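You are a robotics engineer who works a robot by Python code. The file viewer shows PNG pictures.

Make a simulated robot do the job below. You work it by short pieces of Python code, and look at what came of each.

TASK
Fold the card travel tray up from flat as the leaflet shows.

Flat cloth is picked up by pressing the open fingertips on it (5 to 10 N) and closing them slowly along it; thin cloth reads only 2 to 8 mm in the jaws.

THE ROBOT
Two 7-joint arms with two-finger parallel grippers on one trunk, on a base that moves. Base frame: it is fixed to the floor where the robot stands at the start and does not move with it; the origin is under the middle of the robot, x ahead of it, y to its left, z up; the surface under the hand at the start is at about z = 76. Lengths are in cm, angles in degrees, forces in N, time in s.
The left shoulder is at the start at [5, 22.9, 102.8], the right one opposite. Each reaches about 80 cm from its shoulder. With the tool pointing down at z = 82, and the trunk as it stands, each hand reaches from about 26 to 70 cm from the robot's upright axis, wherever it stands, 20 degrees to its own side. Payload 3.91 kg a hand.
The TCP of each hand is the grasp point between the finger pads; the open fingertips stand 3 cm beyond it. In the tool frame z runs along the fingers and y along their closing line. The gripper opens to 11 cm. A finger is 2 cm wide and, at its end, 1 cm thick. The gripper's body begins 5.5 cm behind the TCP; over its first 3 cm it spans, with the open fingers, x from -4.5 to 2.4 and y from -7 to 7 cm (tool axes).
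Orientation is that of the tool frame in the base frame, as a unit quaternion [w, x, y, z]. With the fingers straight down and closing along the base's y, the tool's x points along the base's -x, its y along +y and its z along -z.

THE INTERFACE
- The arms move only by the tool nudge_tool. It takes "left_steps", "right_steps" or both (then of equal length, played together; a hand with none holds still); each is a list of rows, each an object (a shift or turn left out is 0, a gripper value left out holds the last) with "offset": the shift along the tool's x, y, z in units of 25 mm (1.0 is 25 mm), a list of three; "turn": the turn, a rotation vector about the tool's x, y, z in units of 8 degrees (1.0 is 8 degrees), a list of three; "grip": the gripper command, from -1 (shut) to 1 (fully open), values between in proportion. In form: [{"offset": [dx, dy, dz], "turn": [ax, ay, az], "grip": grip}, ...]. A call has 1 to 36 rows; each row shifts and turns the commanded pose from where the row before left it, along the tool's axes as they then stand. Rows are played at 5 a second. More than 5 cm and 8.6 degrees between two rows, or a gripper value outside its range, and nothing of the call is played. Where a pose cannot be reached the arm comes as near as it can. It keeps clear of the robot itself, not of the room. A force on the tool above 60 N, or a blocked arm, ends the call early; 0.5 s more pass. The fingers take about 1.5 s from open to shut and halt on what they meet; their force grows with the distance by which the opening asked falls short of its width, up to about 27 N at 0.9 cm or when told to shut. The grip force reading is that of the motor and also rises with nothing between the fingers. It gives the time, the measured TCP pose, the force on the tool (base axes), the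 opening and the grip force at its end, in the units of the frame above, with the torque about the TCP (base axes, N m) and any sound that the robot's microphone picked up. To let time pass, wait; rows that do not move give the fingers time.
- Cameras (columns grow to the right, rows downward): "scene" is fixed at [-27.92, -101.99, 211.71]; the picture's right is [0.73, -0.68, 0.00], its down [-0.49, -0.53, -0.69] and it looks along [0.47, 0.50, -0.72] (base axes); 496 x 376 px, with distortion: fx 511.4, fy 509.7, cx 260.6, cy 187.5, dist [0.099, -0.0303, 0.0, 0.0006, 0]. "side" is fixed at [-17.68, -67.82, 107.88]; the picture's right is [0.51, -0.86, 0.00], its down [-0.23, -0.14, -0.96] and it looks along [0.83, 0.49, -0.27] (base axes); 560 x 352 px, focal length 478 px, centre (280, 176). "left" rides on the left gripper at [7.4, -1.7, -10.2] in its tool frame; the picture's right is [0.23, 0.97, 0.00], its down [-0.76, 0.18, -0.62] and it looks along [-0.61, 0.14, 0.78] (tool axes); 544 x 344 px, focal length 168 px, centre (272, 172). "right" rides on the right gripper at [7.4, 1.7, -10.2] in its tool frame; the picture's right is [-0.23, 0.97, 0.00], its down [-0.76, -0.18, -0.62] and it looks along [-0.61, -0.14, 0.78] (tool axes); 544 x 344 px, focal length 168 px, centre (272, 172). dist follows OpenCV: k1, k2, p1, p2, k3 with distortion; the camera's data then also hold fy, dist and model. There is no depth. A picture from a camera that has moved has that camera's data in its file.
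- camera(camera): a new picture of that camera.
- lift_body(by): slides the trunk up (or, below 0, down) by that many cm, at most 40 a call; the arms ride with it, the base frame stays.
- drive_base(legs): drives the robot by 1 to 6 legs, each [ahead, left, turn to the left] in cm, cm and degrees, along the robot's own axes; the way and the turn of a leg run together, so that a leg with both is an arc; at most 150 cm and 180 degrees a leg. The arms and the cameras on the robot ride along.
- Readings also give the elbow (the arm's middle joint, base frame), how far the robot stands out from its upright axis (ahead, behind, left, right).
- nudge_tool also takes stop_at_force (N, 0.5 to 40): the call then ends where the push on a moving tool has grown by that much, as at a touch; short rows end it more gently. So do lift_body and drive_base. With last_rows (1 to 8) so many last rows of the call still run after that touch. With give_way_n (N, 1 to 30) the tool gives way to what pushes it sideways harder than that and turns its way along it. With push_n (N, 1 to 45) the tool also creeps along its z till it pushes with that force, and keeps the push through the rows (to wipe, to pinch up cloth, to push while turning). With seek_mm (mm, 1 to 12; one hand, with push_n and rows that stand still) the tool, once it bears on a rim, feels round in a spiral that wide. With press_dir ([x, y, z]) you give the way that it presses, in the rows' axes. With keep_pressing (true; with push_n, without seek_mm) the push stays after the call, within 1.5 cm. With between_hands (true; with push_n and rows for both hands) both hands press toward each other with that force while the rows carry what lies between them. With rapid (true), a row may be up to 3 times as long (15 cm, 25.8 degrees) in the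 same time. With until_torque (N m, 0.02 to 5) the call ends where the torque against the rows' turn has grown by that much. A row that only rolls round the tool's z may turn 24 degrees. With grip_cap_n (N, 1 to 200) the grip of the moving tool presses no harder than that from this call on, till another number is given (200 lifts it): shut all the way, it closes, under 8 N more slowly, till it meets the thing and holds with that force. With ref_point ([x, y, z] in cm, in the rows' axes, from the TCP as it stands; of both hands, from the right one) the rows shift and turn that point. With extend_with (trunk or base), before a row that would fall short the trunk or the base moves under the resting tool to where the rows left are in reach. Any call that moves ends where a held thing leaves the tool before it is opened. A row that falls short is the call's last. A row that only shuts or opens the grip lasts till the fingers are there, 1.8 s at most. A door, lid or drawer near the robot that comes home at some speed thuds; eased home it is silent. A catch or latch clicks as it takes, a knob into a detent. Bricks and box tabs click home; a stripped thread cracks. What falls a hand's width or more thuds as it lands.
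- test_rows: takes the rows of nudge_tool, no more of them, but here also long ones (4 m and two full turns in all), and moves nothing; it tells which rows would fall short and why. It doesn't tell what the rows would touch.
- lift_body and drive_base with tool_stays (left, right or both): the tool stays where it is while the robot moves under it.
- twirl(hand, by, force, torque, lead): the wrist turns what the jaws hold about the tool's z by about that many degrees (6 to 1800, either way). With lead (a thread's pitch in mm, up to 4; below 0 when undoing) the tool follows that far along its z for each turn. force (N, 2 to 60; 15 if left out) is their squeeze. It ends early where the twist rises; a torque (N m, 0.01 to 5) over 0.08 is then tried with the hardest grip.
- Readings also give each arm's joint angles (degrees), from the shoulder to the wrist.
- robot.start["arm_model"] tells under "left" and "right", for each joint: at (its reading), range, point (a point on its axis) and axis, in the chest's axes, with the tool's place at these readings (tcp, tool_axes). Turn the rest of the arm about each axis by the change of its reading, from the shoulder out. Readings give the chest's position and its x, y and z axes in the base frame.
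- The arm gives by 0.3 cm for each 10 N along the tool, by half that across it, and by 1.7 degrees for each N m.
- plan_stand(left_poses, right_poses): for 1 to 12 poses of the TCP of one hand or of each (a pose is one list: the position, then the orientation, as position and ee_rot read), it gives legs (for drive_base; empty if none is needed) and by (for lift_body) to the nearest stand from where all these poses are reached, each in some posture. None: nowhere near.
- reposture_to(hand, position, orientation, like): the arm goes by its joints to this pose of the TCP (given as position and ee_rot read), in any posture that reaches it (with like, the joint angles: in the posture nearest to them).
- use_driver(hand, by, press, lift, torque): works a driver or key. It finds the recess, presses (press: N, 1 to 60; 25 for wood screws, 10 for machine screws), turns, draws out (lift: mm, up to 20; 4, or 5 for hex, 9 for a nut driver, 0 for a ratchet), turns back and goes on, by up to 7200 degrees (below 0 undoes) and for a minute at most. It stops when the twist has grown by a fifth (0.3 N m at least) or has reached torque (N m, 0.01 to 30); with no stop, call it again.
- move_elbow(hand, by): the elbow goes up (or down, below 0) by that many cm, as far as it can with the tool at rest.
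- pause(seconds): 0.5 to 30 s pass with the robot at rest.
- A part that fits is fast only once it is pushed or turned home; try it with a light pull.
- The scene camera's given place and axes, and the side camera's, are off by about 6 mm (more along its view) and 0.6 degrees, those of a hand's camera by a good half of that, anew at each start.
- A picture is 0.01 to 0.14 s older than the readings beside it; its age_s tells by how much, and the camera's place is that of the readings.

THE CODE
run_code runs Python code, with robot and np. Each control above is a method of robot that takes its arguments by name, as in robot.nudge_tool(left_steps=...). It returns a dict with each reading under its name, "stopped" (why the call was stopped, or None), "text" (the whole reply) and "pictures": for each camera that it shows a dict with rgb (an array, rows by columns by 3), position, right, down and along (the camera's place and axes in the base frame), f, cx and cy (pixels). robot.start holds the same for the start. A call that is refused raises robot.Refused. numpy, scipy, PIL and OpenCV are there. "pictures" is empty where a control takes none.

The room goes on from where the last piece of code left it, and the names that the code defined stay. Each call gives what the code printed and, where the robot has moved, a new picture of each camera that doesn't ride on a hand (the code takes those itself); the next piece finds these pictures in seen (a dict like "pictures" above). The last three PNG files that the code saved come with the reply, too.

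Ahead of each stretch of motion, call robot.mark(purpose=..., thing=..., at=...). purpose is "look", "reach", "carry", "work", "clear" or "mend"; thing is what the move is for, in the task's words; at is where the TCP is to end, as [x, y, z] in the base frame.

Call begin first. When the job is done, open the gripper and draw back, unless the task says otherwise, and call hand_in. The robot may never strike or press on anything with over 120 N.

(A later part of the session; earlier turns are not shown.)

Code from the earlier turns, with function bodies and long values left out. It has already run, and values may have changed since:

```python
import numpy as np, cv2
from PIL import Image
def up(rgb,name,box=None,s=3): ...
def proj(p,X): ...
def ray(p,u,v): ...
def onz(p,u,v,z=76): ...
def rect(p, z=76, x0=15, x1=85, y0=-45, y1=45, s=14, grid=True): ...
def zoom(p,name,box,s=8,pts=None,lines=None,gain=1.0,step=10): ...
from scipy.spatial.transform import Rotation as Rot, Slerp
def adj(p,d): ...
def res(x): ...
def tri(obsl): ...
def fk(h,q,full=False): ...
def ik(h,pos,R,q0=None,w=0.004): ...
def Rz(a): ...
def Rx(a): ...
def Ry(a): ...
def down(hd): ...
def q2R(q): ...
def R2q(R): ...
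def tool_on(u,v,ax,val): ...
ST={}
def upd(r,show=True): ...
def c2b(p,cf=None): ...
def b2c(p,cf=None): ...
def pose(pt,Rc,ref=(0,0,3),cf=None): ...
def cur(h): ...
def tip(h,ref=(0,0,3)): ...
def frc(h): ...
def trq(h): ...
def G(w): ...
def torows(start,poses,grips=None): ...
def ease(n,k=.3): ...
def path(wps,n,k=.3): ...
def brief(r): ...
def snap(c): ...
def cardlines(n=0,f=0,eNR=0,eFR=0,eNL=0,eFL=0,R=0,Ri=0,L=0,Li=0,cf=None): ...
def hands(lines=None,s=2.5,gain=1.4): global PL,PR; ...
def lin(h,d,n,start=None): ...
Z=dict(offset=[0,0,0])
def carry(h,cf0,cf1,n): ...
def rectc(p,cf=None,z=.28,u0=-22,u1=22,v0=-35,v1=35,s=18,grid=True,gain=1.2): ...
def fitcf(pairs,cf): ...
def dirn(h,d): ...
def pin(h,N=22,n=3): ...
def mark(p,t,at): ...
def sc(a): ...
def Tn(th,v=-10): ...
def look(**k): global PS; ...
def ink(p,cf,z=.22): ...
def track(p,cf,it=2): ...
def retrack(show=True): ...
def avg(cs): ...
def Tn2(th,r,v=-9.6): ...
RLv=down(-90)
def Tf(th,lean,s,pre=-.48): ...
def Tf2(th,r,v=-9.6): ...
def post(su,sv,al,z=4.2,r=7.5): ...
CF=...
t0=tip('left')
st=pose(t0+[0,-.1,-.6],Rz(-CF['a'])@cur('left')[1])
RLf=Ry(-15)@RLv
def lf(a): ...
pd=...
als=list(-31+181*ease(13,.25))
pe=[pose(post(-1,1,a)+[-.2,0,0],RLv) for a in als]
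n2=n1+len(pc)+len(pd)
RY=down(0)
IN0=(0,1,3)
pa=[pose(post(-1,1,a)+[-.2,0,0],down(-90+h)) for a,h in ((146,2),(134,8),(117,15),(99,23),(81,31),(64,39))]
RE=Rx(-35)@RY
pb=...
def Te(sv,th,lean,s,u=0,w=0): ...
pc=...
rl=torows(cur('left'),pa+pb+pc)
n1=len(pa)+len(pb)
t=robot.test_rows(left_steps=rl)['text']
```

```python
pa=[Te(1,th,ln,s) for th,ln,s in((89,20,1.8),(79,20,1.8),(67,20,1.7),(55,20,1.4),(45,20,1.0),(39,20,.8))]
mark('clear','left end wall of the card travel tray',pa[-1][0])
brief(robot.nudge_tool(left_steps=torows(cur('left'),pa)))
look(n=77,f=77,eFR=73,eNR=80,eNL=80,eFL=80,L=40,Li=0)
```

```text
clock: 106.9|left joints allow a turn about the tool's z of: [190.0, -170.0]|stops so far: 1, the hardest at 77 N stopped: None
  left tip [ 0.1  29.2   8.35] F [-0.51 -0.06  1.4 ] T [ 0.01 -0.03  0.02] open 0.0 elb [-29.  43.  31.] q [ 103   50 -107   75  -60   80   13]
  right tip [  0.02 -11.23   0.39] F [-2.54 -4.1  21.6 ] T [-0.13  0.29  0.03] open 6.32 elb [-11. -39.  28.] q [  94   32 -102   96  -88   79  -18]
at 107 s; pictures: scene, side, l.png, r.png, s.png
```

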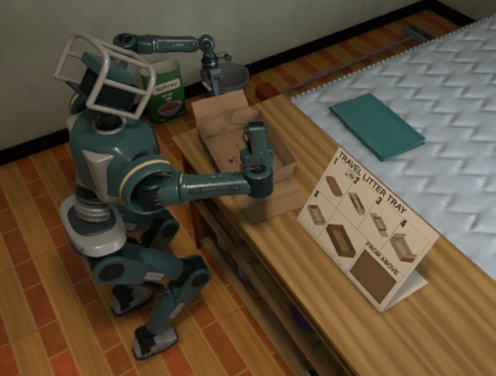

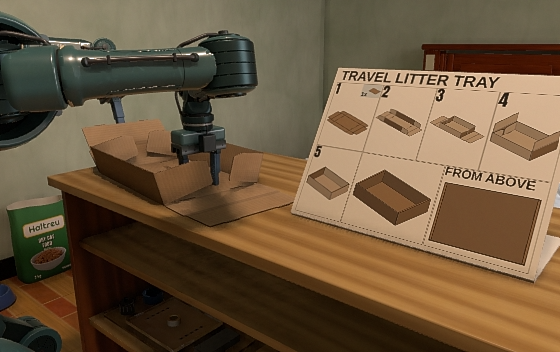

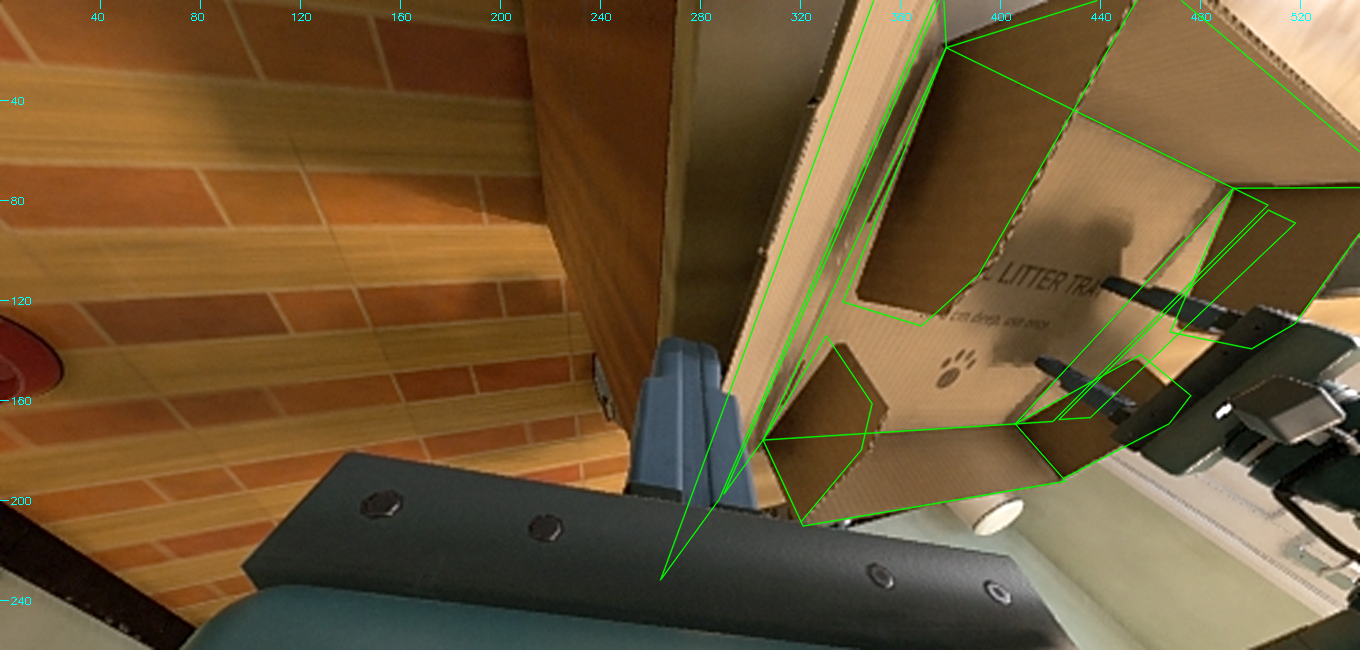

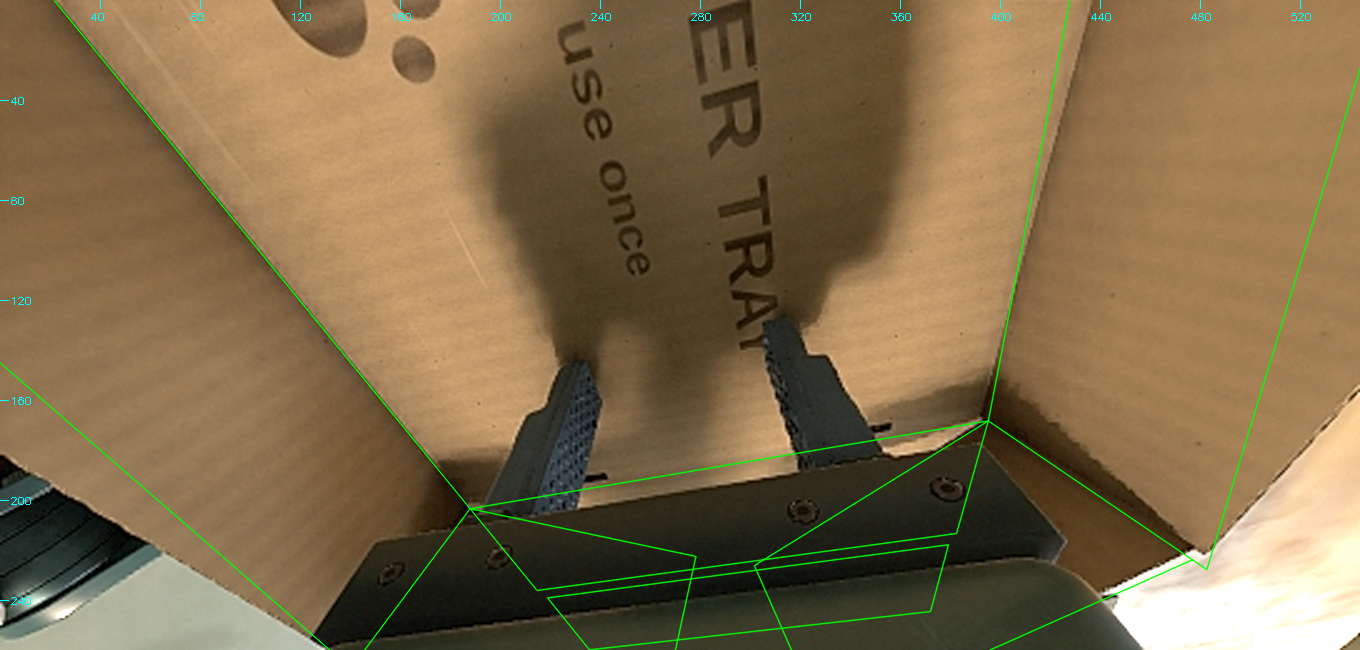

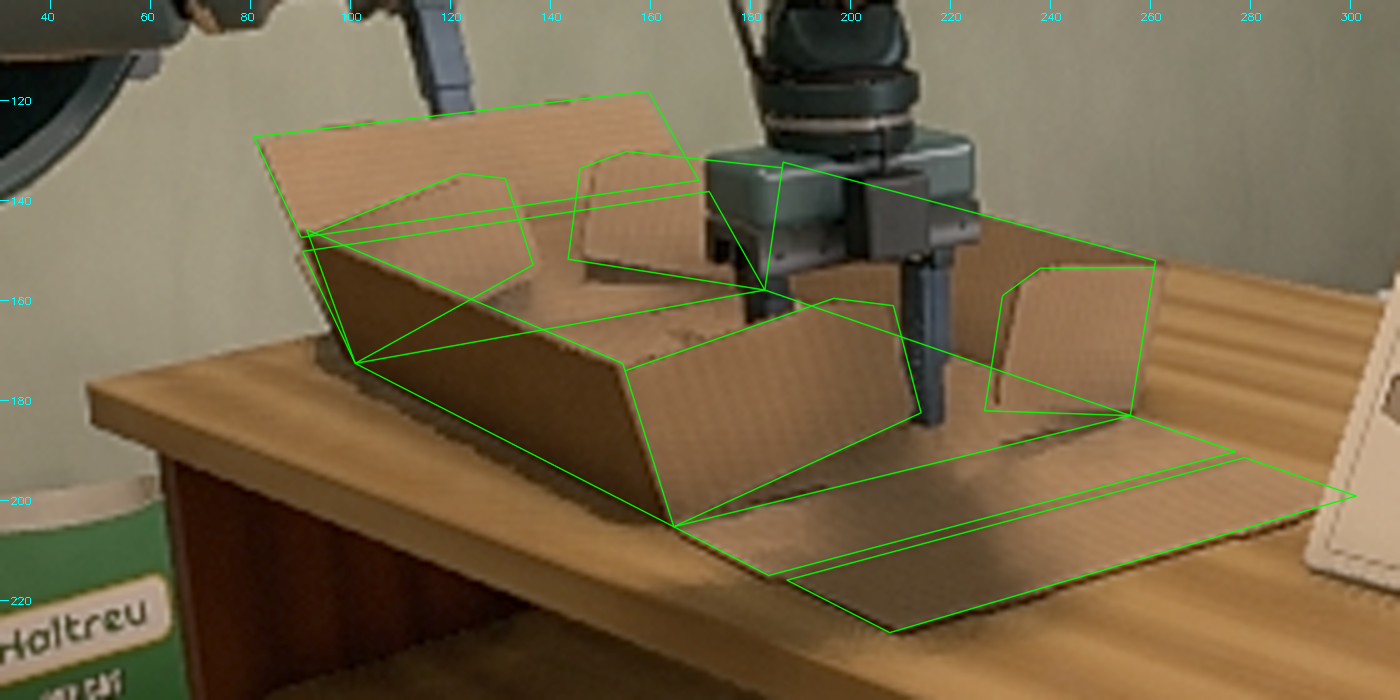

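```python
t0=tip('right'); st=pose(t0+[0,.1,-.75],Rz(-CF['a'])@cur('right')[1])
RR=Rx(4.2)@RY; OP7=(0,3.5,3)
pr_=path([st,pose(t0+[0,-.3,5],down(80)),pose((-.5,-14,9.9),down(66)),pose((-1.5,-21,10.2),down(42)),pose((-2.8,-27.5,6),Rx(3)@down(14)),pose((-3,-32.3,1.6),Rx(4.2)@down(2),OP7),pose((-3,-32.3,.3),RR,OP7)],16,.15)
t1=tip('left')
pl=path([cur('left'),pose(t1+[0,1.2,.6],Rx(-20)@RY),pose((0,28.5,11),Rx(-17)@RY),pose((0,17,10.8),Rx(-7)@RY),pose((0,10.5,8.5),Rx(-2)@RY),pose((0,9,3),RY),pose((0,9,.5),RY)],16,.15)
rl=torows(cur('left'),pl,{8:7}); rr=torows(st,pr_,{3:7})
print(max(np.linalg.norm(x['turn'])*8 for x in rr))
t=robot.test_rows(left_steps=rl,right_steps=rr)['text']; print(t)
if t.startswith('every'):
    mark('reach','right end wall of the card travel tray',pr_[-1][0])
    brief(robot.nudge_tool(left_steps=rl,right_steps=rr))
    mark('work','floor of the card travel tray (hold down)',pl[-1][0])
    pin('left',19,3)
    hands(); cs=retrack(); print(tip('right',OP7))
    look(n=77,f=75,eFR=73,eNR=80,eNL=80,eFL=80,L=36,Li=0)
```

```text
6.583630288873226
every row is in reach
clock: 111.1|left joints allow a turn about the tool's z of: [220.0, -130.0]|right joints allow a turn about the tool's z of: [120.0, -220.0]|stops so far: 1, the hardest at 77 N stopped: None
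  left tip [0.04 9.27 0.56] F [-0.51  0.25  0.1 ] T [0.   0.02 0.  ] open 7.04 elb [-19.  30.  33.] q [ 103   19 -116   85  -75   70   52]
  right tip [ -2.92 -28.93   0.38] F [-0.03  1.04  5.7 ] T [-0.21  0.03  0.02] open 7.0 elb [-22. -53.  28.] q [  96   66 -106  112  -89   76   54]
clock: 111.9|left joints allow a turn about the tool's z of: [220.0, -130.0]|stops so far: 1, the hardest at 77 N stopped: None
  left tip [0.02 9.25 0.32] F [-3.6   2.29 20.9 ] T [ 0.08  0.21 -0.02] open 7.04 elb [-19.  30.  32.] q [ 102   19 -116   85  -76   70   52]
  right tip [ -2.93 -28.92   0.39] F [ 1.2  -0.45  3.2 ] T [-0.18 -0.06  0.04] open 7.0 elb [-22. -53.  28.] q [  96   66 -106  112  -89   76   53]
track [0.08 0.01 0.  ] -0.31 q 0.85
track [ 0.12 -0.18  0.  ] -0.81 q 0.53
[ -2.92 -32.42   0.15]
at 112 s; pictures: scene, side, l.png, r.png, s.png
```

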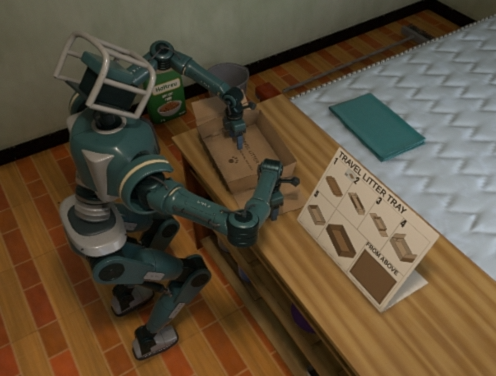

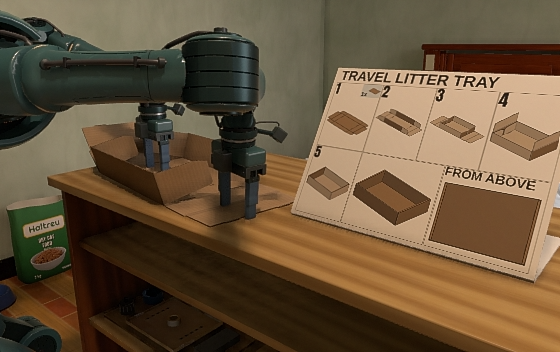

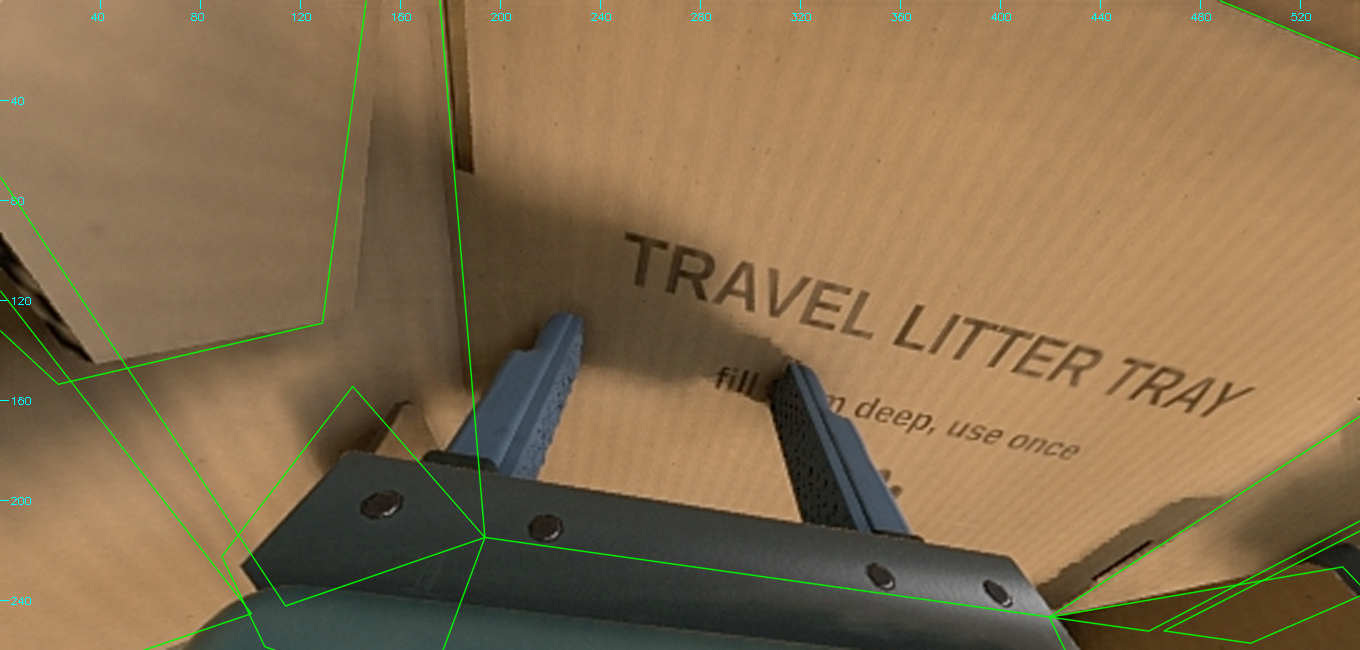

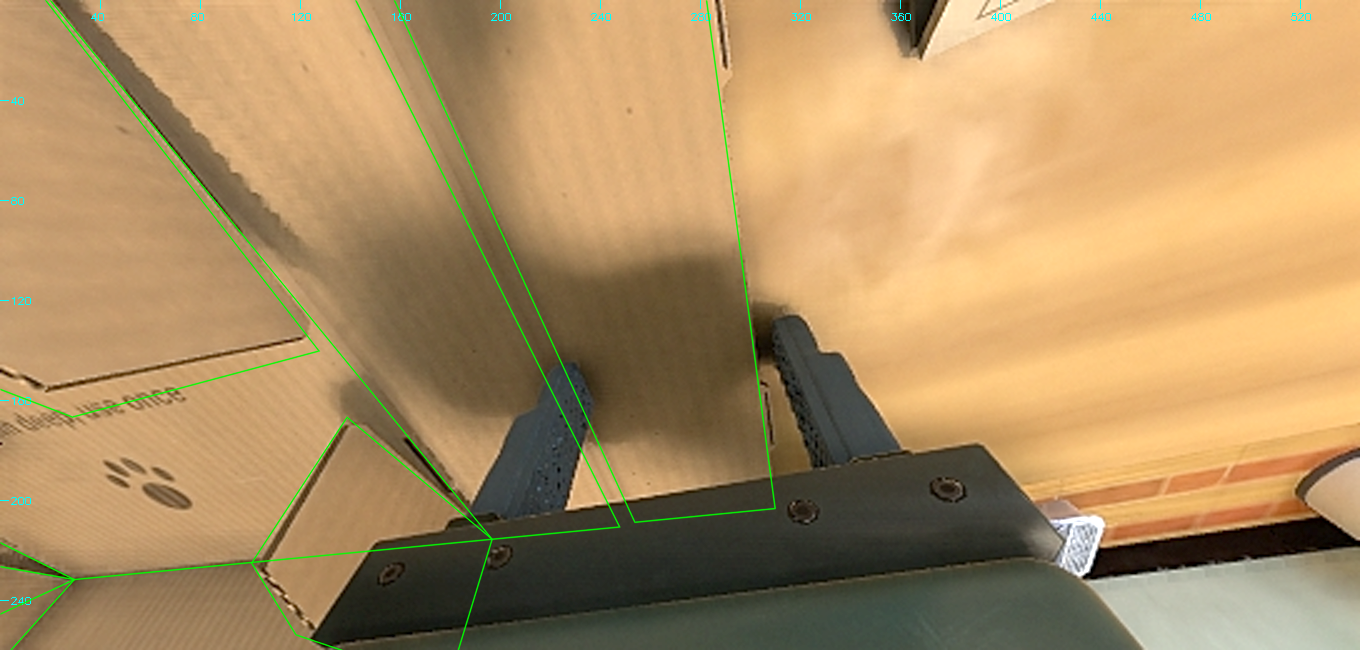

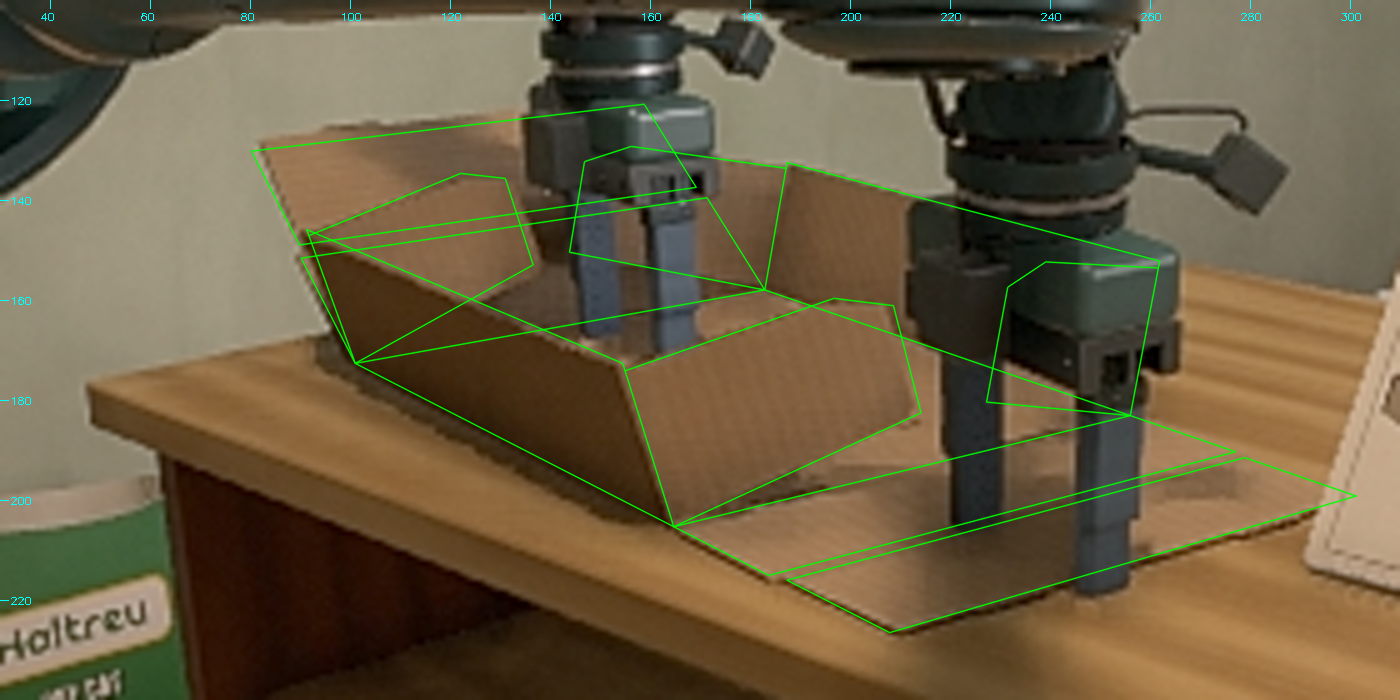

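```python
mark('work','right end wall of the card travel tray',pose((-3,-31.7,.1),RR,OP7)[0])
brief(robot.nudge_tool(right_steps=lin('right',(.4,.92,0),3)+[Z]*2))
hands(); print(tip('right',OP7),Rot.from_matrix(Rz(-CF['a'])@cur('right')[1]@RY.T).as_rotvec(degrees=True))
zoom(PR,'r.png',(180,80,380,200),7,gain=1.5)
```

```text
clock: 113.0|right joints allow a turn about the tool's z of: [110.0, -220.0]|stops so far: 1, the hardest at 77 N stopped: None
  left tip [0.02 9.24 0.32] F [-3.15  3.17 18.6 ] T [ 0.03  0.13 -0.06] open 7.04 elb [-19.  30.  32.] q [ 102   19 -116   85  -76   70   52]
  right tip [ -2.64 -28.35   0.22] F [-1.57 -5.47  3.5 ] T [-0.33  0.07 -0.1 ] open 7.11 elb [-21. -53.  28.] q [  96   65 -106  111  -89   77   55]
[ -2.66 -31.84   0.  ] [ 3.45  0.21 -0.28]
at 113 s; pictures: scene, side, l.png, r.png
```

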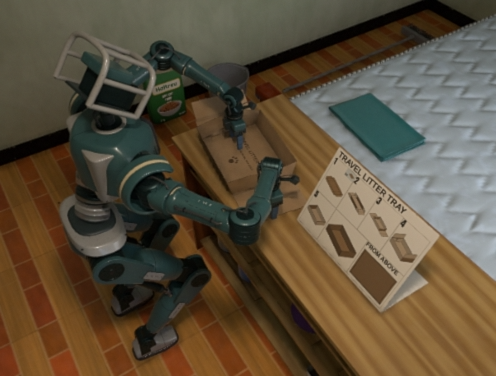

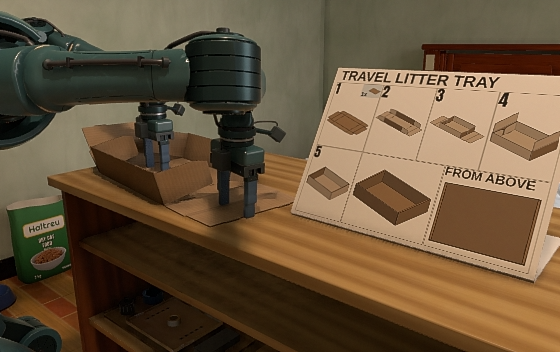

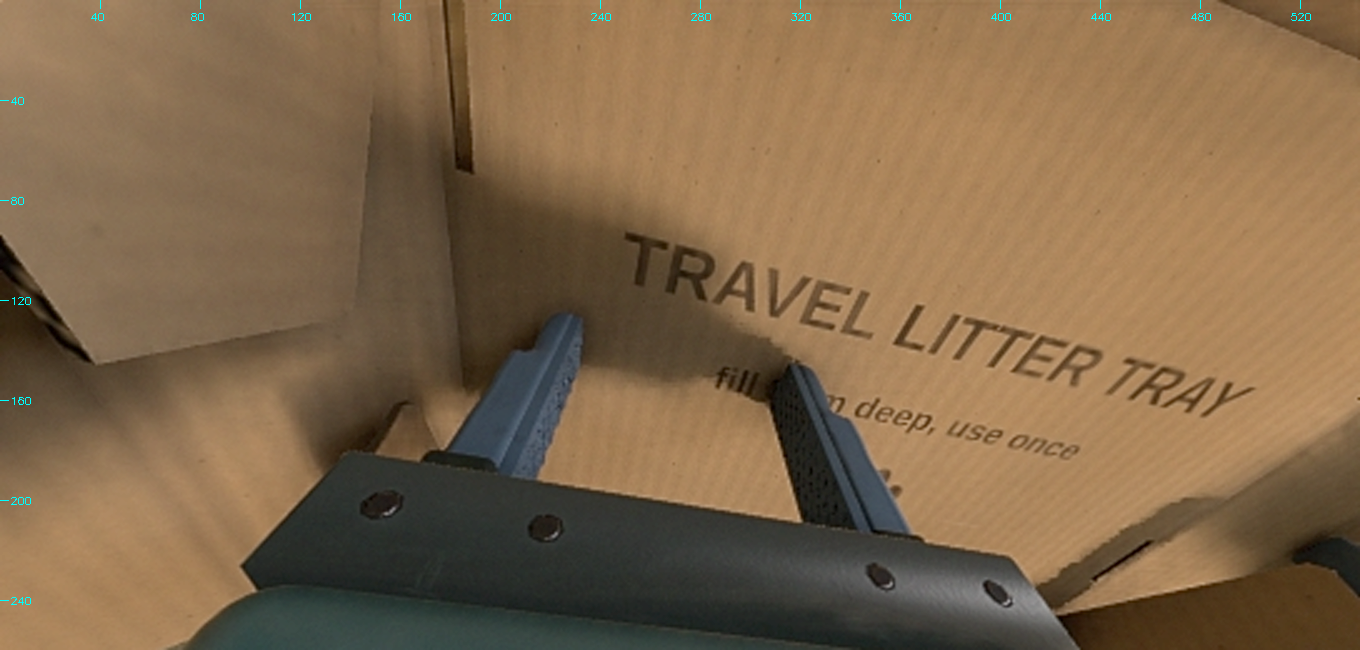

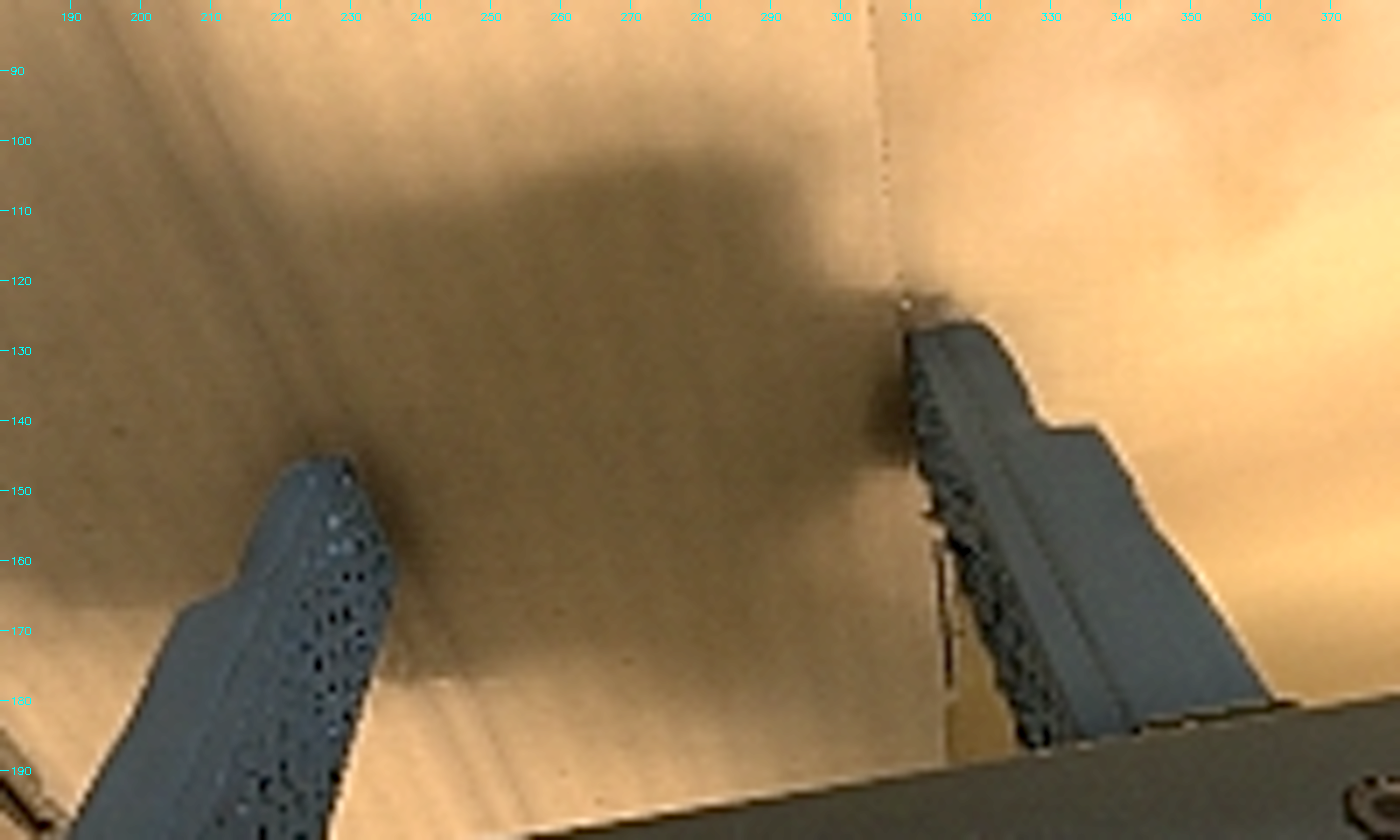

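```python
p0=tip('right',OP7); st=pose(p0+[0,.33,-.12],RR,OP7)
def Tr(th,lean,r):
    s_,c_=sc(th); return pose(np.array([p0[0],p0[1]+15.0,.12])+r*np.array([0,-c_,s_]),Rx(lean)@RY,OP7)
seq=[(.3,4.5,14.6),(2,6.5,14.58),(6,11,14.56),(12,18,14.52),(19,25,14.48),(27,32,14.45),(35,38,14.45),(43,42,14.45),(51,44,14.45),(59,45,14.45),(66,45,14.45),(71,45,14.45),(73,45,14.45)]
pa=[Tr(*x) for x in seq]
rr=torows(st,pa); t=robot.test_rows(right_steps=rr)['text']; print(t)
# elbow/wrist clearance from the leaflet, by the arm model
Rch=np.array(ST['chest axes']).T; pch=np.array(ST['chest position']); q=np.array(ST['right_joint angles'])
for p,R in pa[::3]:
    q,e=ik('right',Rch.T@(p-pch),Rch.T@R,q); pts=fk('right',q,True)[2]
    print(q.round(0),'elb',b2c(Rch@pts[3]+pch).round(0),'wr',b2c(Rch@pts[5]+pch).round(0),'cam',b2c(p+R@[10,1.7,-11]).round(0))
```

```text
every row is in reach
[  96.   65. -106.  111.  -88.   76.   54.] elb [-21. -53.  28.] wr [ -3. -30.  22.] cam [  7. -31.  14.]
[  97.   72. -101.  110.  -77.   72.   44.] elb [-25. -55.  28.] wr [ -3. -35.  25.] cam [  7. -34.  17.]
[ 97.  78. -96. 108. -57.  68.  32.] elb [-28. -56.  28.] wr [ -3. -39.  28.] cam [  7. -36.  21.]
[ 99.  76. -93. 109. -51.  66.  35.] elb [-26. -56.  28.] wr [ -3. -37.  31.] cam [  7. -33.  24.]
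[100.  71. -93. 110. -52.  64.  41.] elb [-24. -55.  29.] wr [ -3. -34.  32.] cam [  7. -30.  25.]
at 113 s; pictures: scene, side
```

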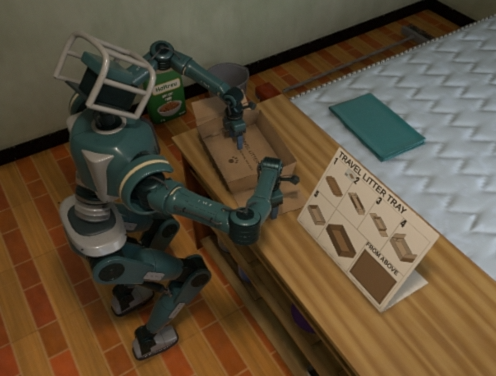

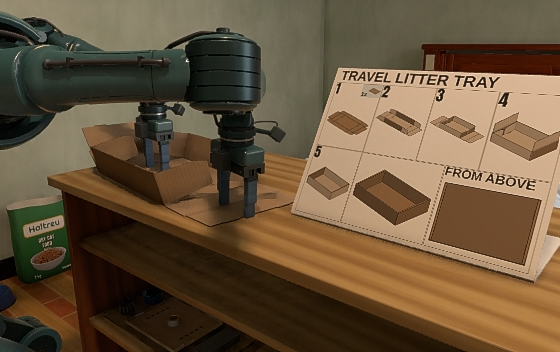

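```python
seq=[(.3,14.6),(2,14.58),(6,14.56),(12,14.52),(19,14.48),(27,14.45),(35,14.45),(43,14.45),(50,14.45),(56,14.45),(59,14.45)]
pa=[Tr(th,4.2-.6*th,r) for th,r in seq]
rr=torows(st,pa); t=robot.test_rows(right_steps=rr)['text']; print(t)
if t.startswith('every'):
    mark('work','right end wall of the card travel tray',pa[-1][0])
    brief(robot.nudge_tool(right_steps=rr)); print(tip('right',OP7))
    look(n=77,f=75,eFR=73,eNR=80,eNL=80,eFL=80,L=38,R=50,Ri=18)
```

```text
every row is in reach
clock: 115.7|right joints allow a turn about the tool's z of: [100.0, -240.0]|stops so far: 1, the hardest at 77 N stopped: None
  left tip [0.03 9.25 0.32] F [-4.29  3.74 19.4 ] T [0.02 0.15 0.01] open 7.04 elb [-19.  30.  32.] q [ 102   19 -116   85  -76   70   52]
  right tip [ -2.63 -21.25  10.87] F [ 0.12 -0.7  -0.1 ] T [0.03 0.04 0.03] open 7.05 elb [-12. -37.  37.] q [ 114   29 -115  102  -80  104   74]
[ -2.63 -24.25  12.69]
at 116 s; pictures: scene, side, l.png, r.png, s.png
```

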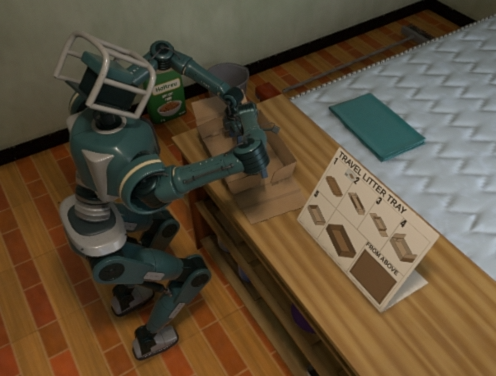

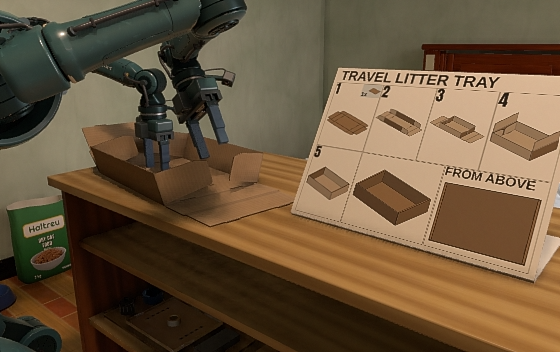

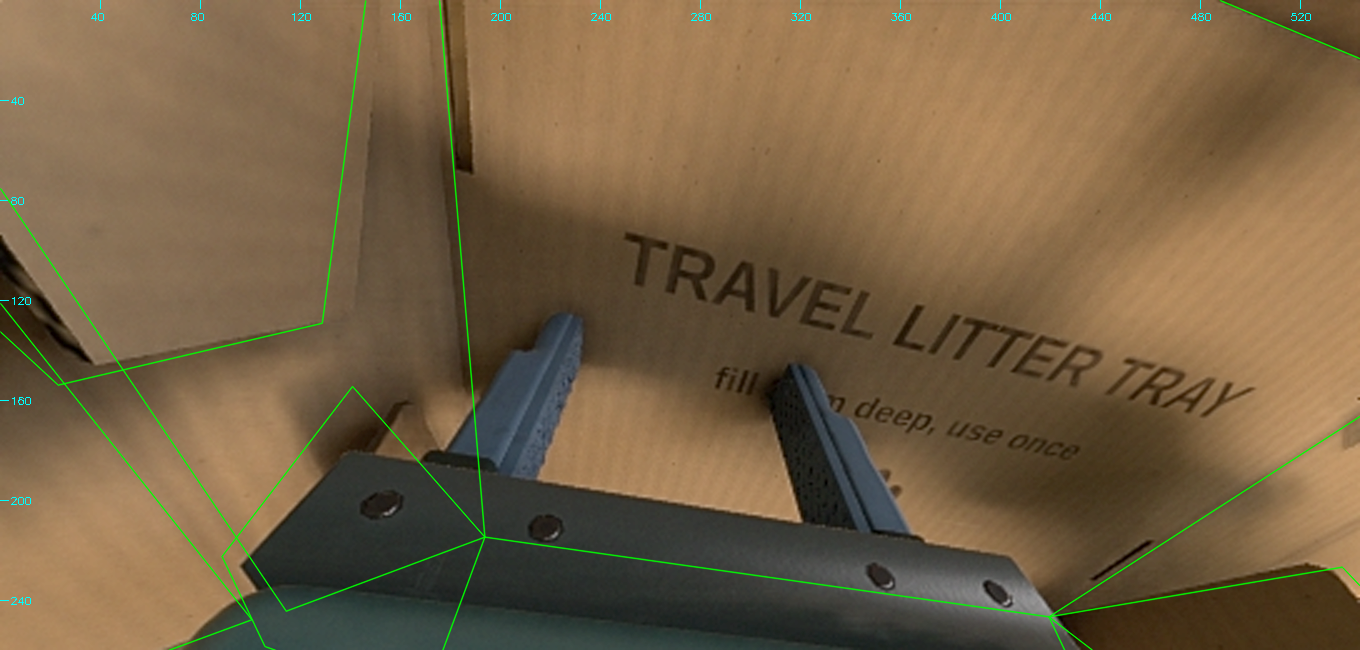

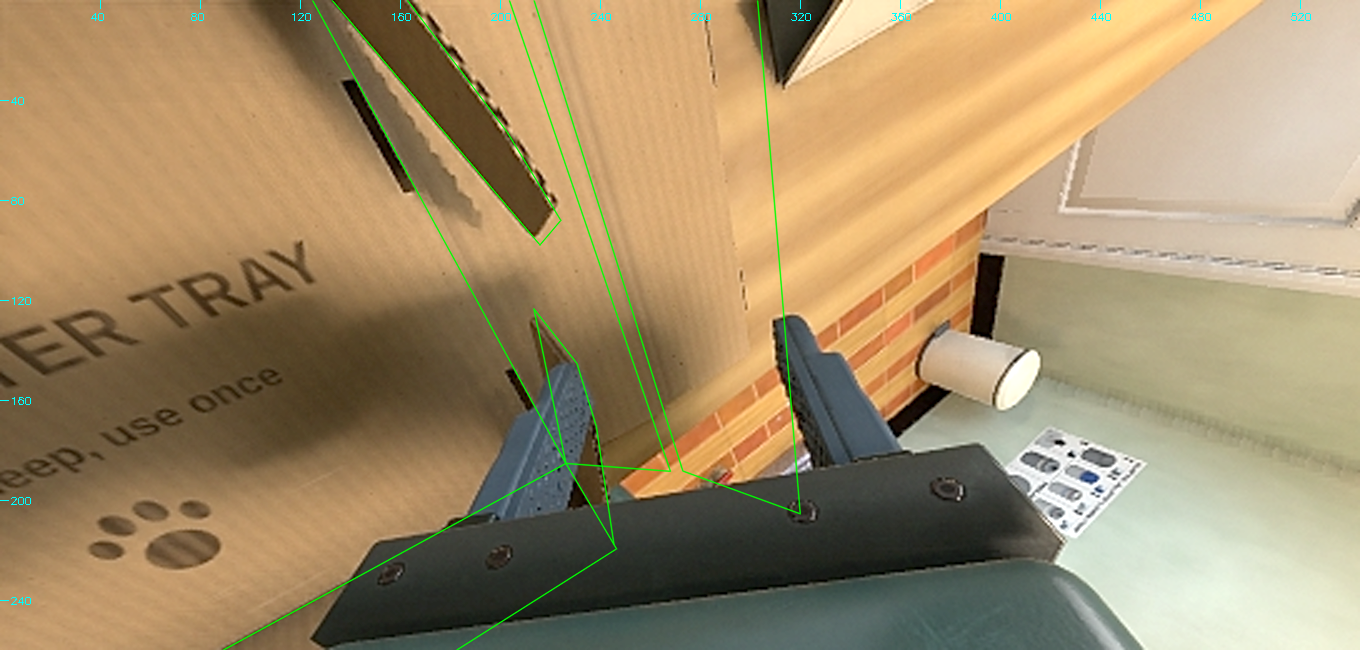

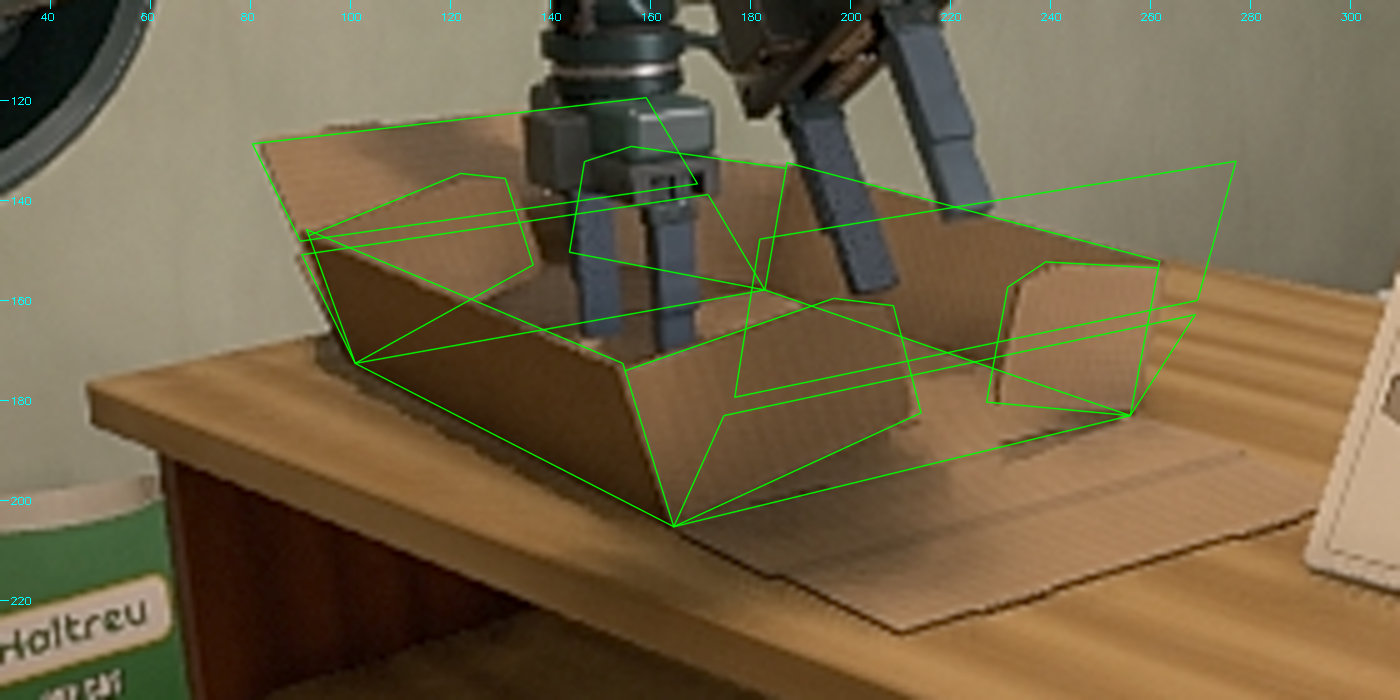

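```python
RR=Rx(3.3)@RY; OP=(0,4.75,3)
pa=path([cur('right'),pose((-2,-30.5,8),Rx(-14)@RY,OP),pose((-2,-32.4,2),Rx(2)@RY,OP),pose((-2,-32.25,.12),RR,OP)],9,.2)
mark('mend','right end wall of the card travel tray',pa[-1][0])
brief(robot.nudge_tool(right_steps=torows(cur('right'),pa,{2:9.5})))
p0=tip('right',OP); print(p0)
brief(robot.nudge_tool(right_steps=[Z]*2+lin('right',(0,-31.25-p0[1],0),3)+[Z]*2,push_n=2.5,press_dir=dirn('right',(0,0,-1))))
hands(); print(tip('right',OP),Rot.from_matrix(Rz(-CF['a'])@cur('right')[1]@RY.T).as_rotvec(degrees=True))
zoom(PR,'r.png',(180,80,380,200),7,gain=1.5)
PS=snap('side');zoom(PS,'s.png',(190,175,300,235),12,step=20)
```

```text
clock: 118.1|right joints allow a turn about the tool's z of: [120.0, -220.0]|stops so far: 2, the hardest at 77 N|stopped in row 9 (right hand): the force on the tool passed its limit at 64 N (the readings are from after the stop); the commanded pose is now the measured one stopped: stopped in row 9 (right hand): the force on the tool passed its limit at 64 N (the readings are from after the stop); the commanded pose is now the measured one
  left tip [0.36 8.92 0.19] F [-0.22  0.03  6.7 ] T [-0.09  0.08 -0.1 ] open 7.01 elb [-19.  30.  32.] q [ 102   19 -116   84  -76   70   51]
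  right tip [ -1.25 -26.67   4.65] F [ 1.42 -0.79  6.  ] T [ 0.3   0.06 -0.08] open 9.52 elb [-21. -52.  30.] q [ 105   65 -109  110  -80   74   50]
[ -1.2  -31.35   3.83]
clock: 119.6|right joints allow a turn about the tool's z of: [120.0, -220.0]|stops so far: 2, the hardest at 77 N stopped: None
  left tip [0.35 8.92 0.19] F [-0.29 -0.73  6.6 ] T [-0.06  0.06 -0.06] open 7.01 elb [-19.  30.  32.] q [ 102   19 -116   84  -76   70   51]
  right tip [ -1.25 -26.49   4.74] F [ 2.21 -1.59  3.3 ] T [ 0.18 -0.03 -0.1 ] open 9.85 elb [-21. -52.  30.] q [ 105   64 -109  110  -81   75   52]
[ -1.21 -31.18   4.02] [ 8.72 -1.5   0.38]
at 120 s; hardest force stop 64 N; pictures: scene, side, l.png, r.png, s.png
```

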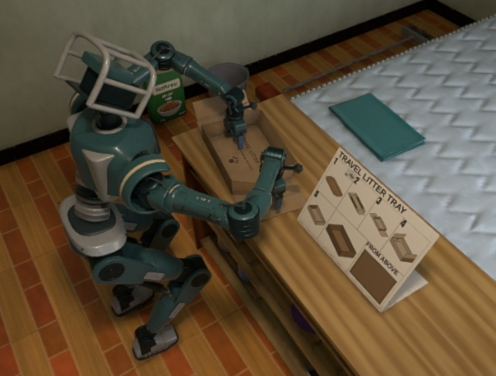

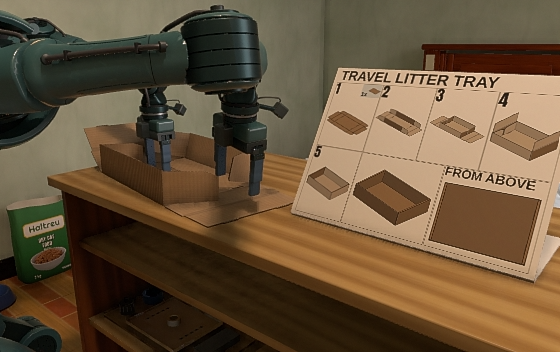

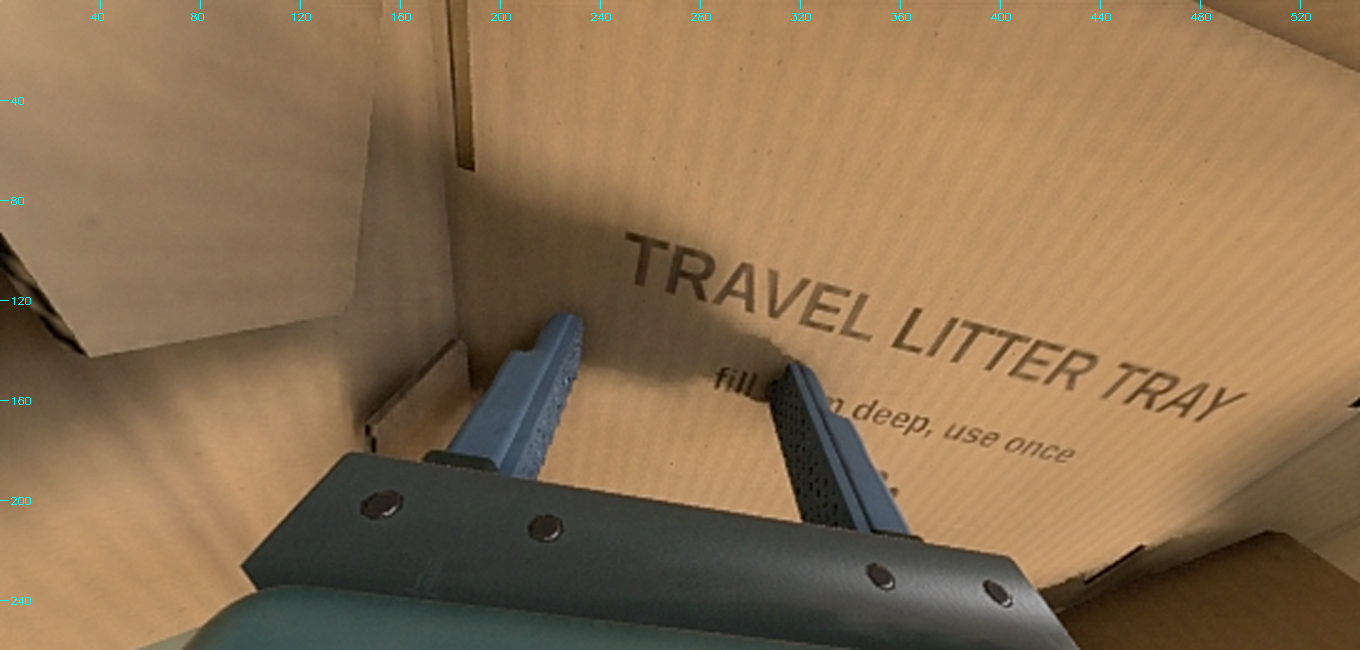

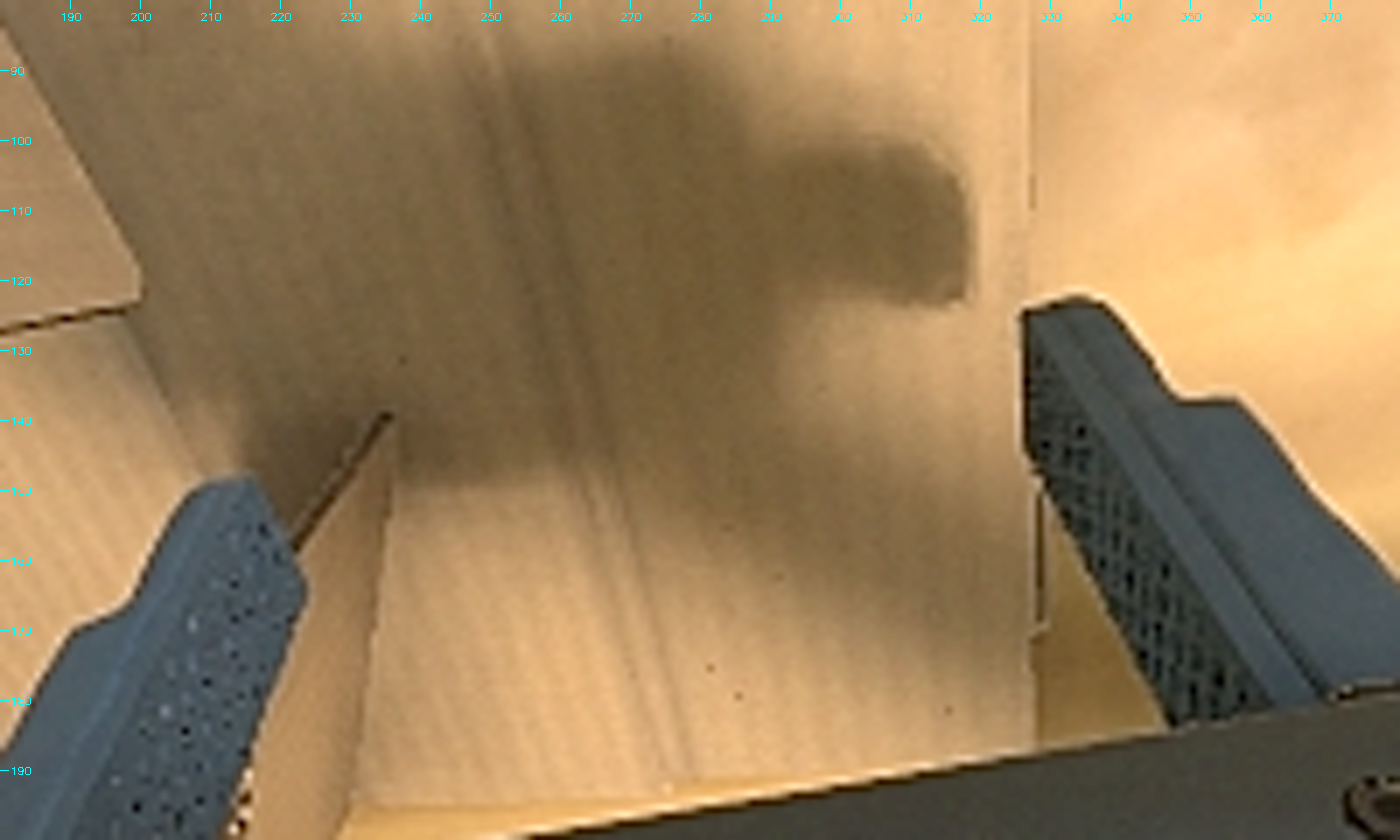

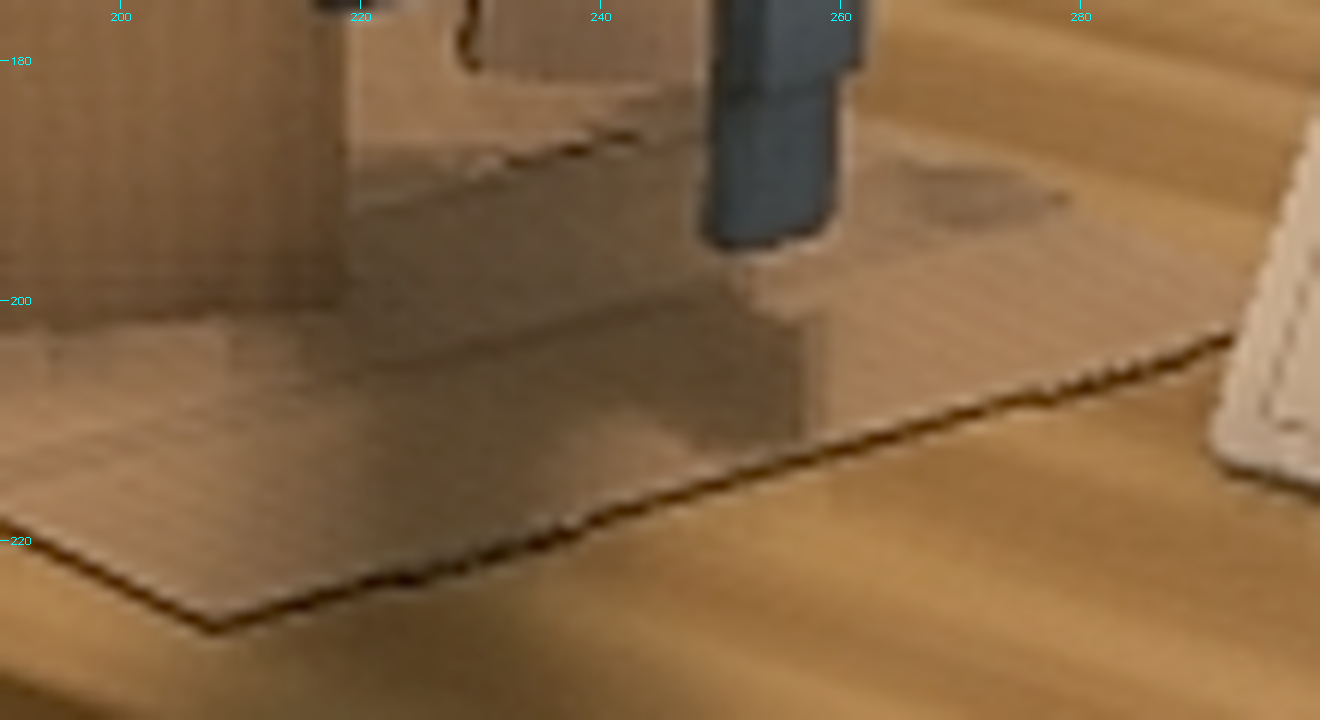

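```python
p0=tip('right',OP)
pa=path([cur('right'),pose(p0+[0,0,3],Rx(8)@RY,OP),pose(p0+[0,-.8,4.6],Rx(6)@RY,OP)],5)
mark('mend','near right ear of the card travel tray',pa[-1][0])
brief(robot.nudge_tool(right_steps=torows(cur('right'),pa)))
hands(); cs=retrack(); CF=cs[0]
look(n=77,f=75,eFR=73,eNR=78,eNL=80,eFL=80,L=38)
```

```text
clock: 121.6|right joints allow a turn about the tool's z of: [120.0, -220.0]|stops so far: 2, the hardest at 77 N stopped: None
  left tip [0.35 8.92 0.19] F [ 0.54 -0.03  6.4 ] T [-0.07  0.05 -0.03] open 7.01 elb [-19.  30.  32.] q [ 102   19 -116   84  -76   70   51]
  right tip [ -1.5  -27.23   9.01] F [-0.44  0.38  0.2 ] T [0.   0.   0.03] open 9.86 elb [-21. -52.  32.] q [ 110   63 -107  108  -78   84   52]
track [ 0.23 -0.13  0.  ] -1.08 q 0.9
track [ 0.14 -0.31  0.  ] -1.18 q 0.82
at 122 s; pictures: scene, side, l.png, r.png, s.png
```

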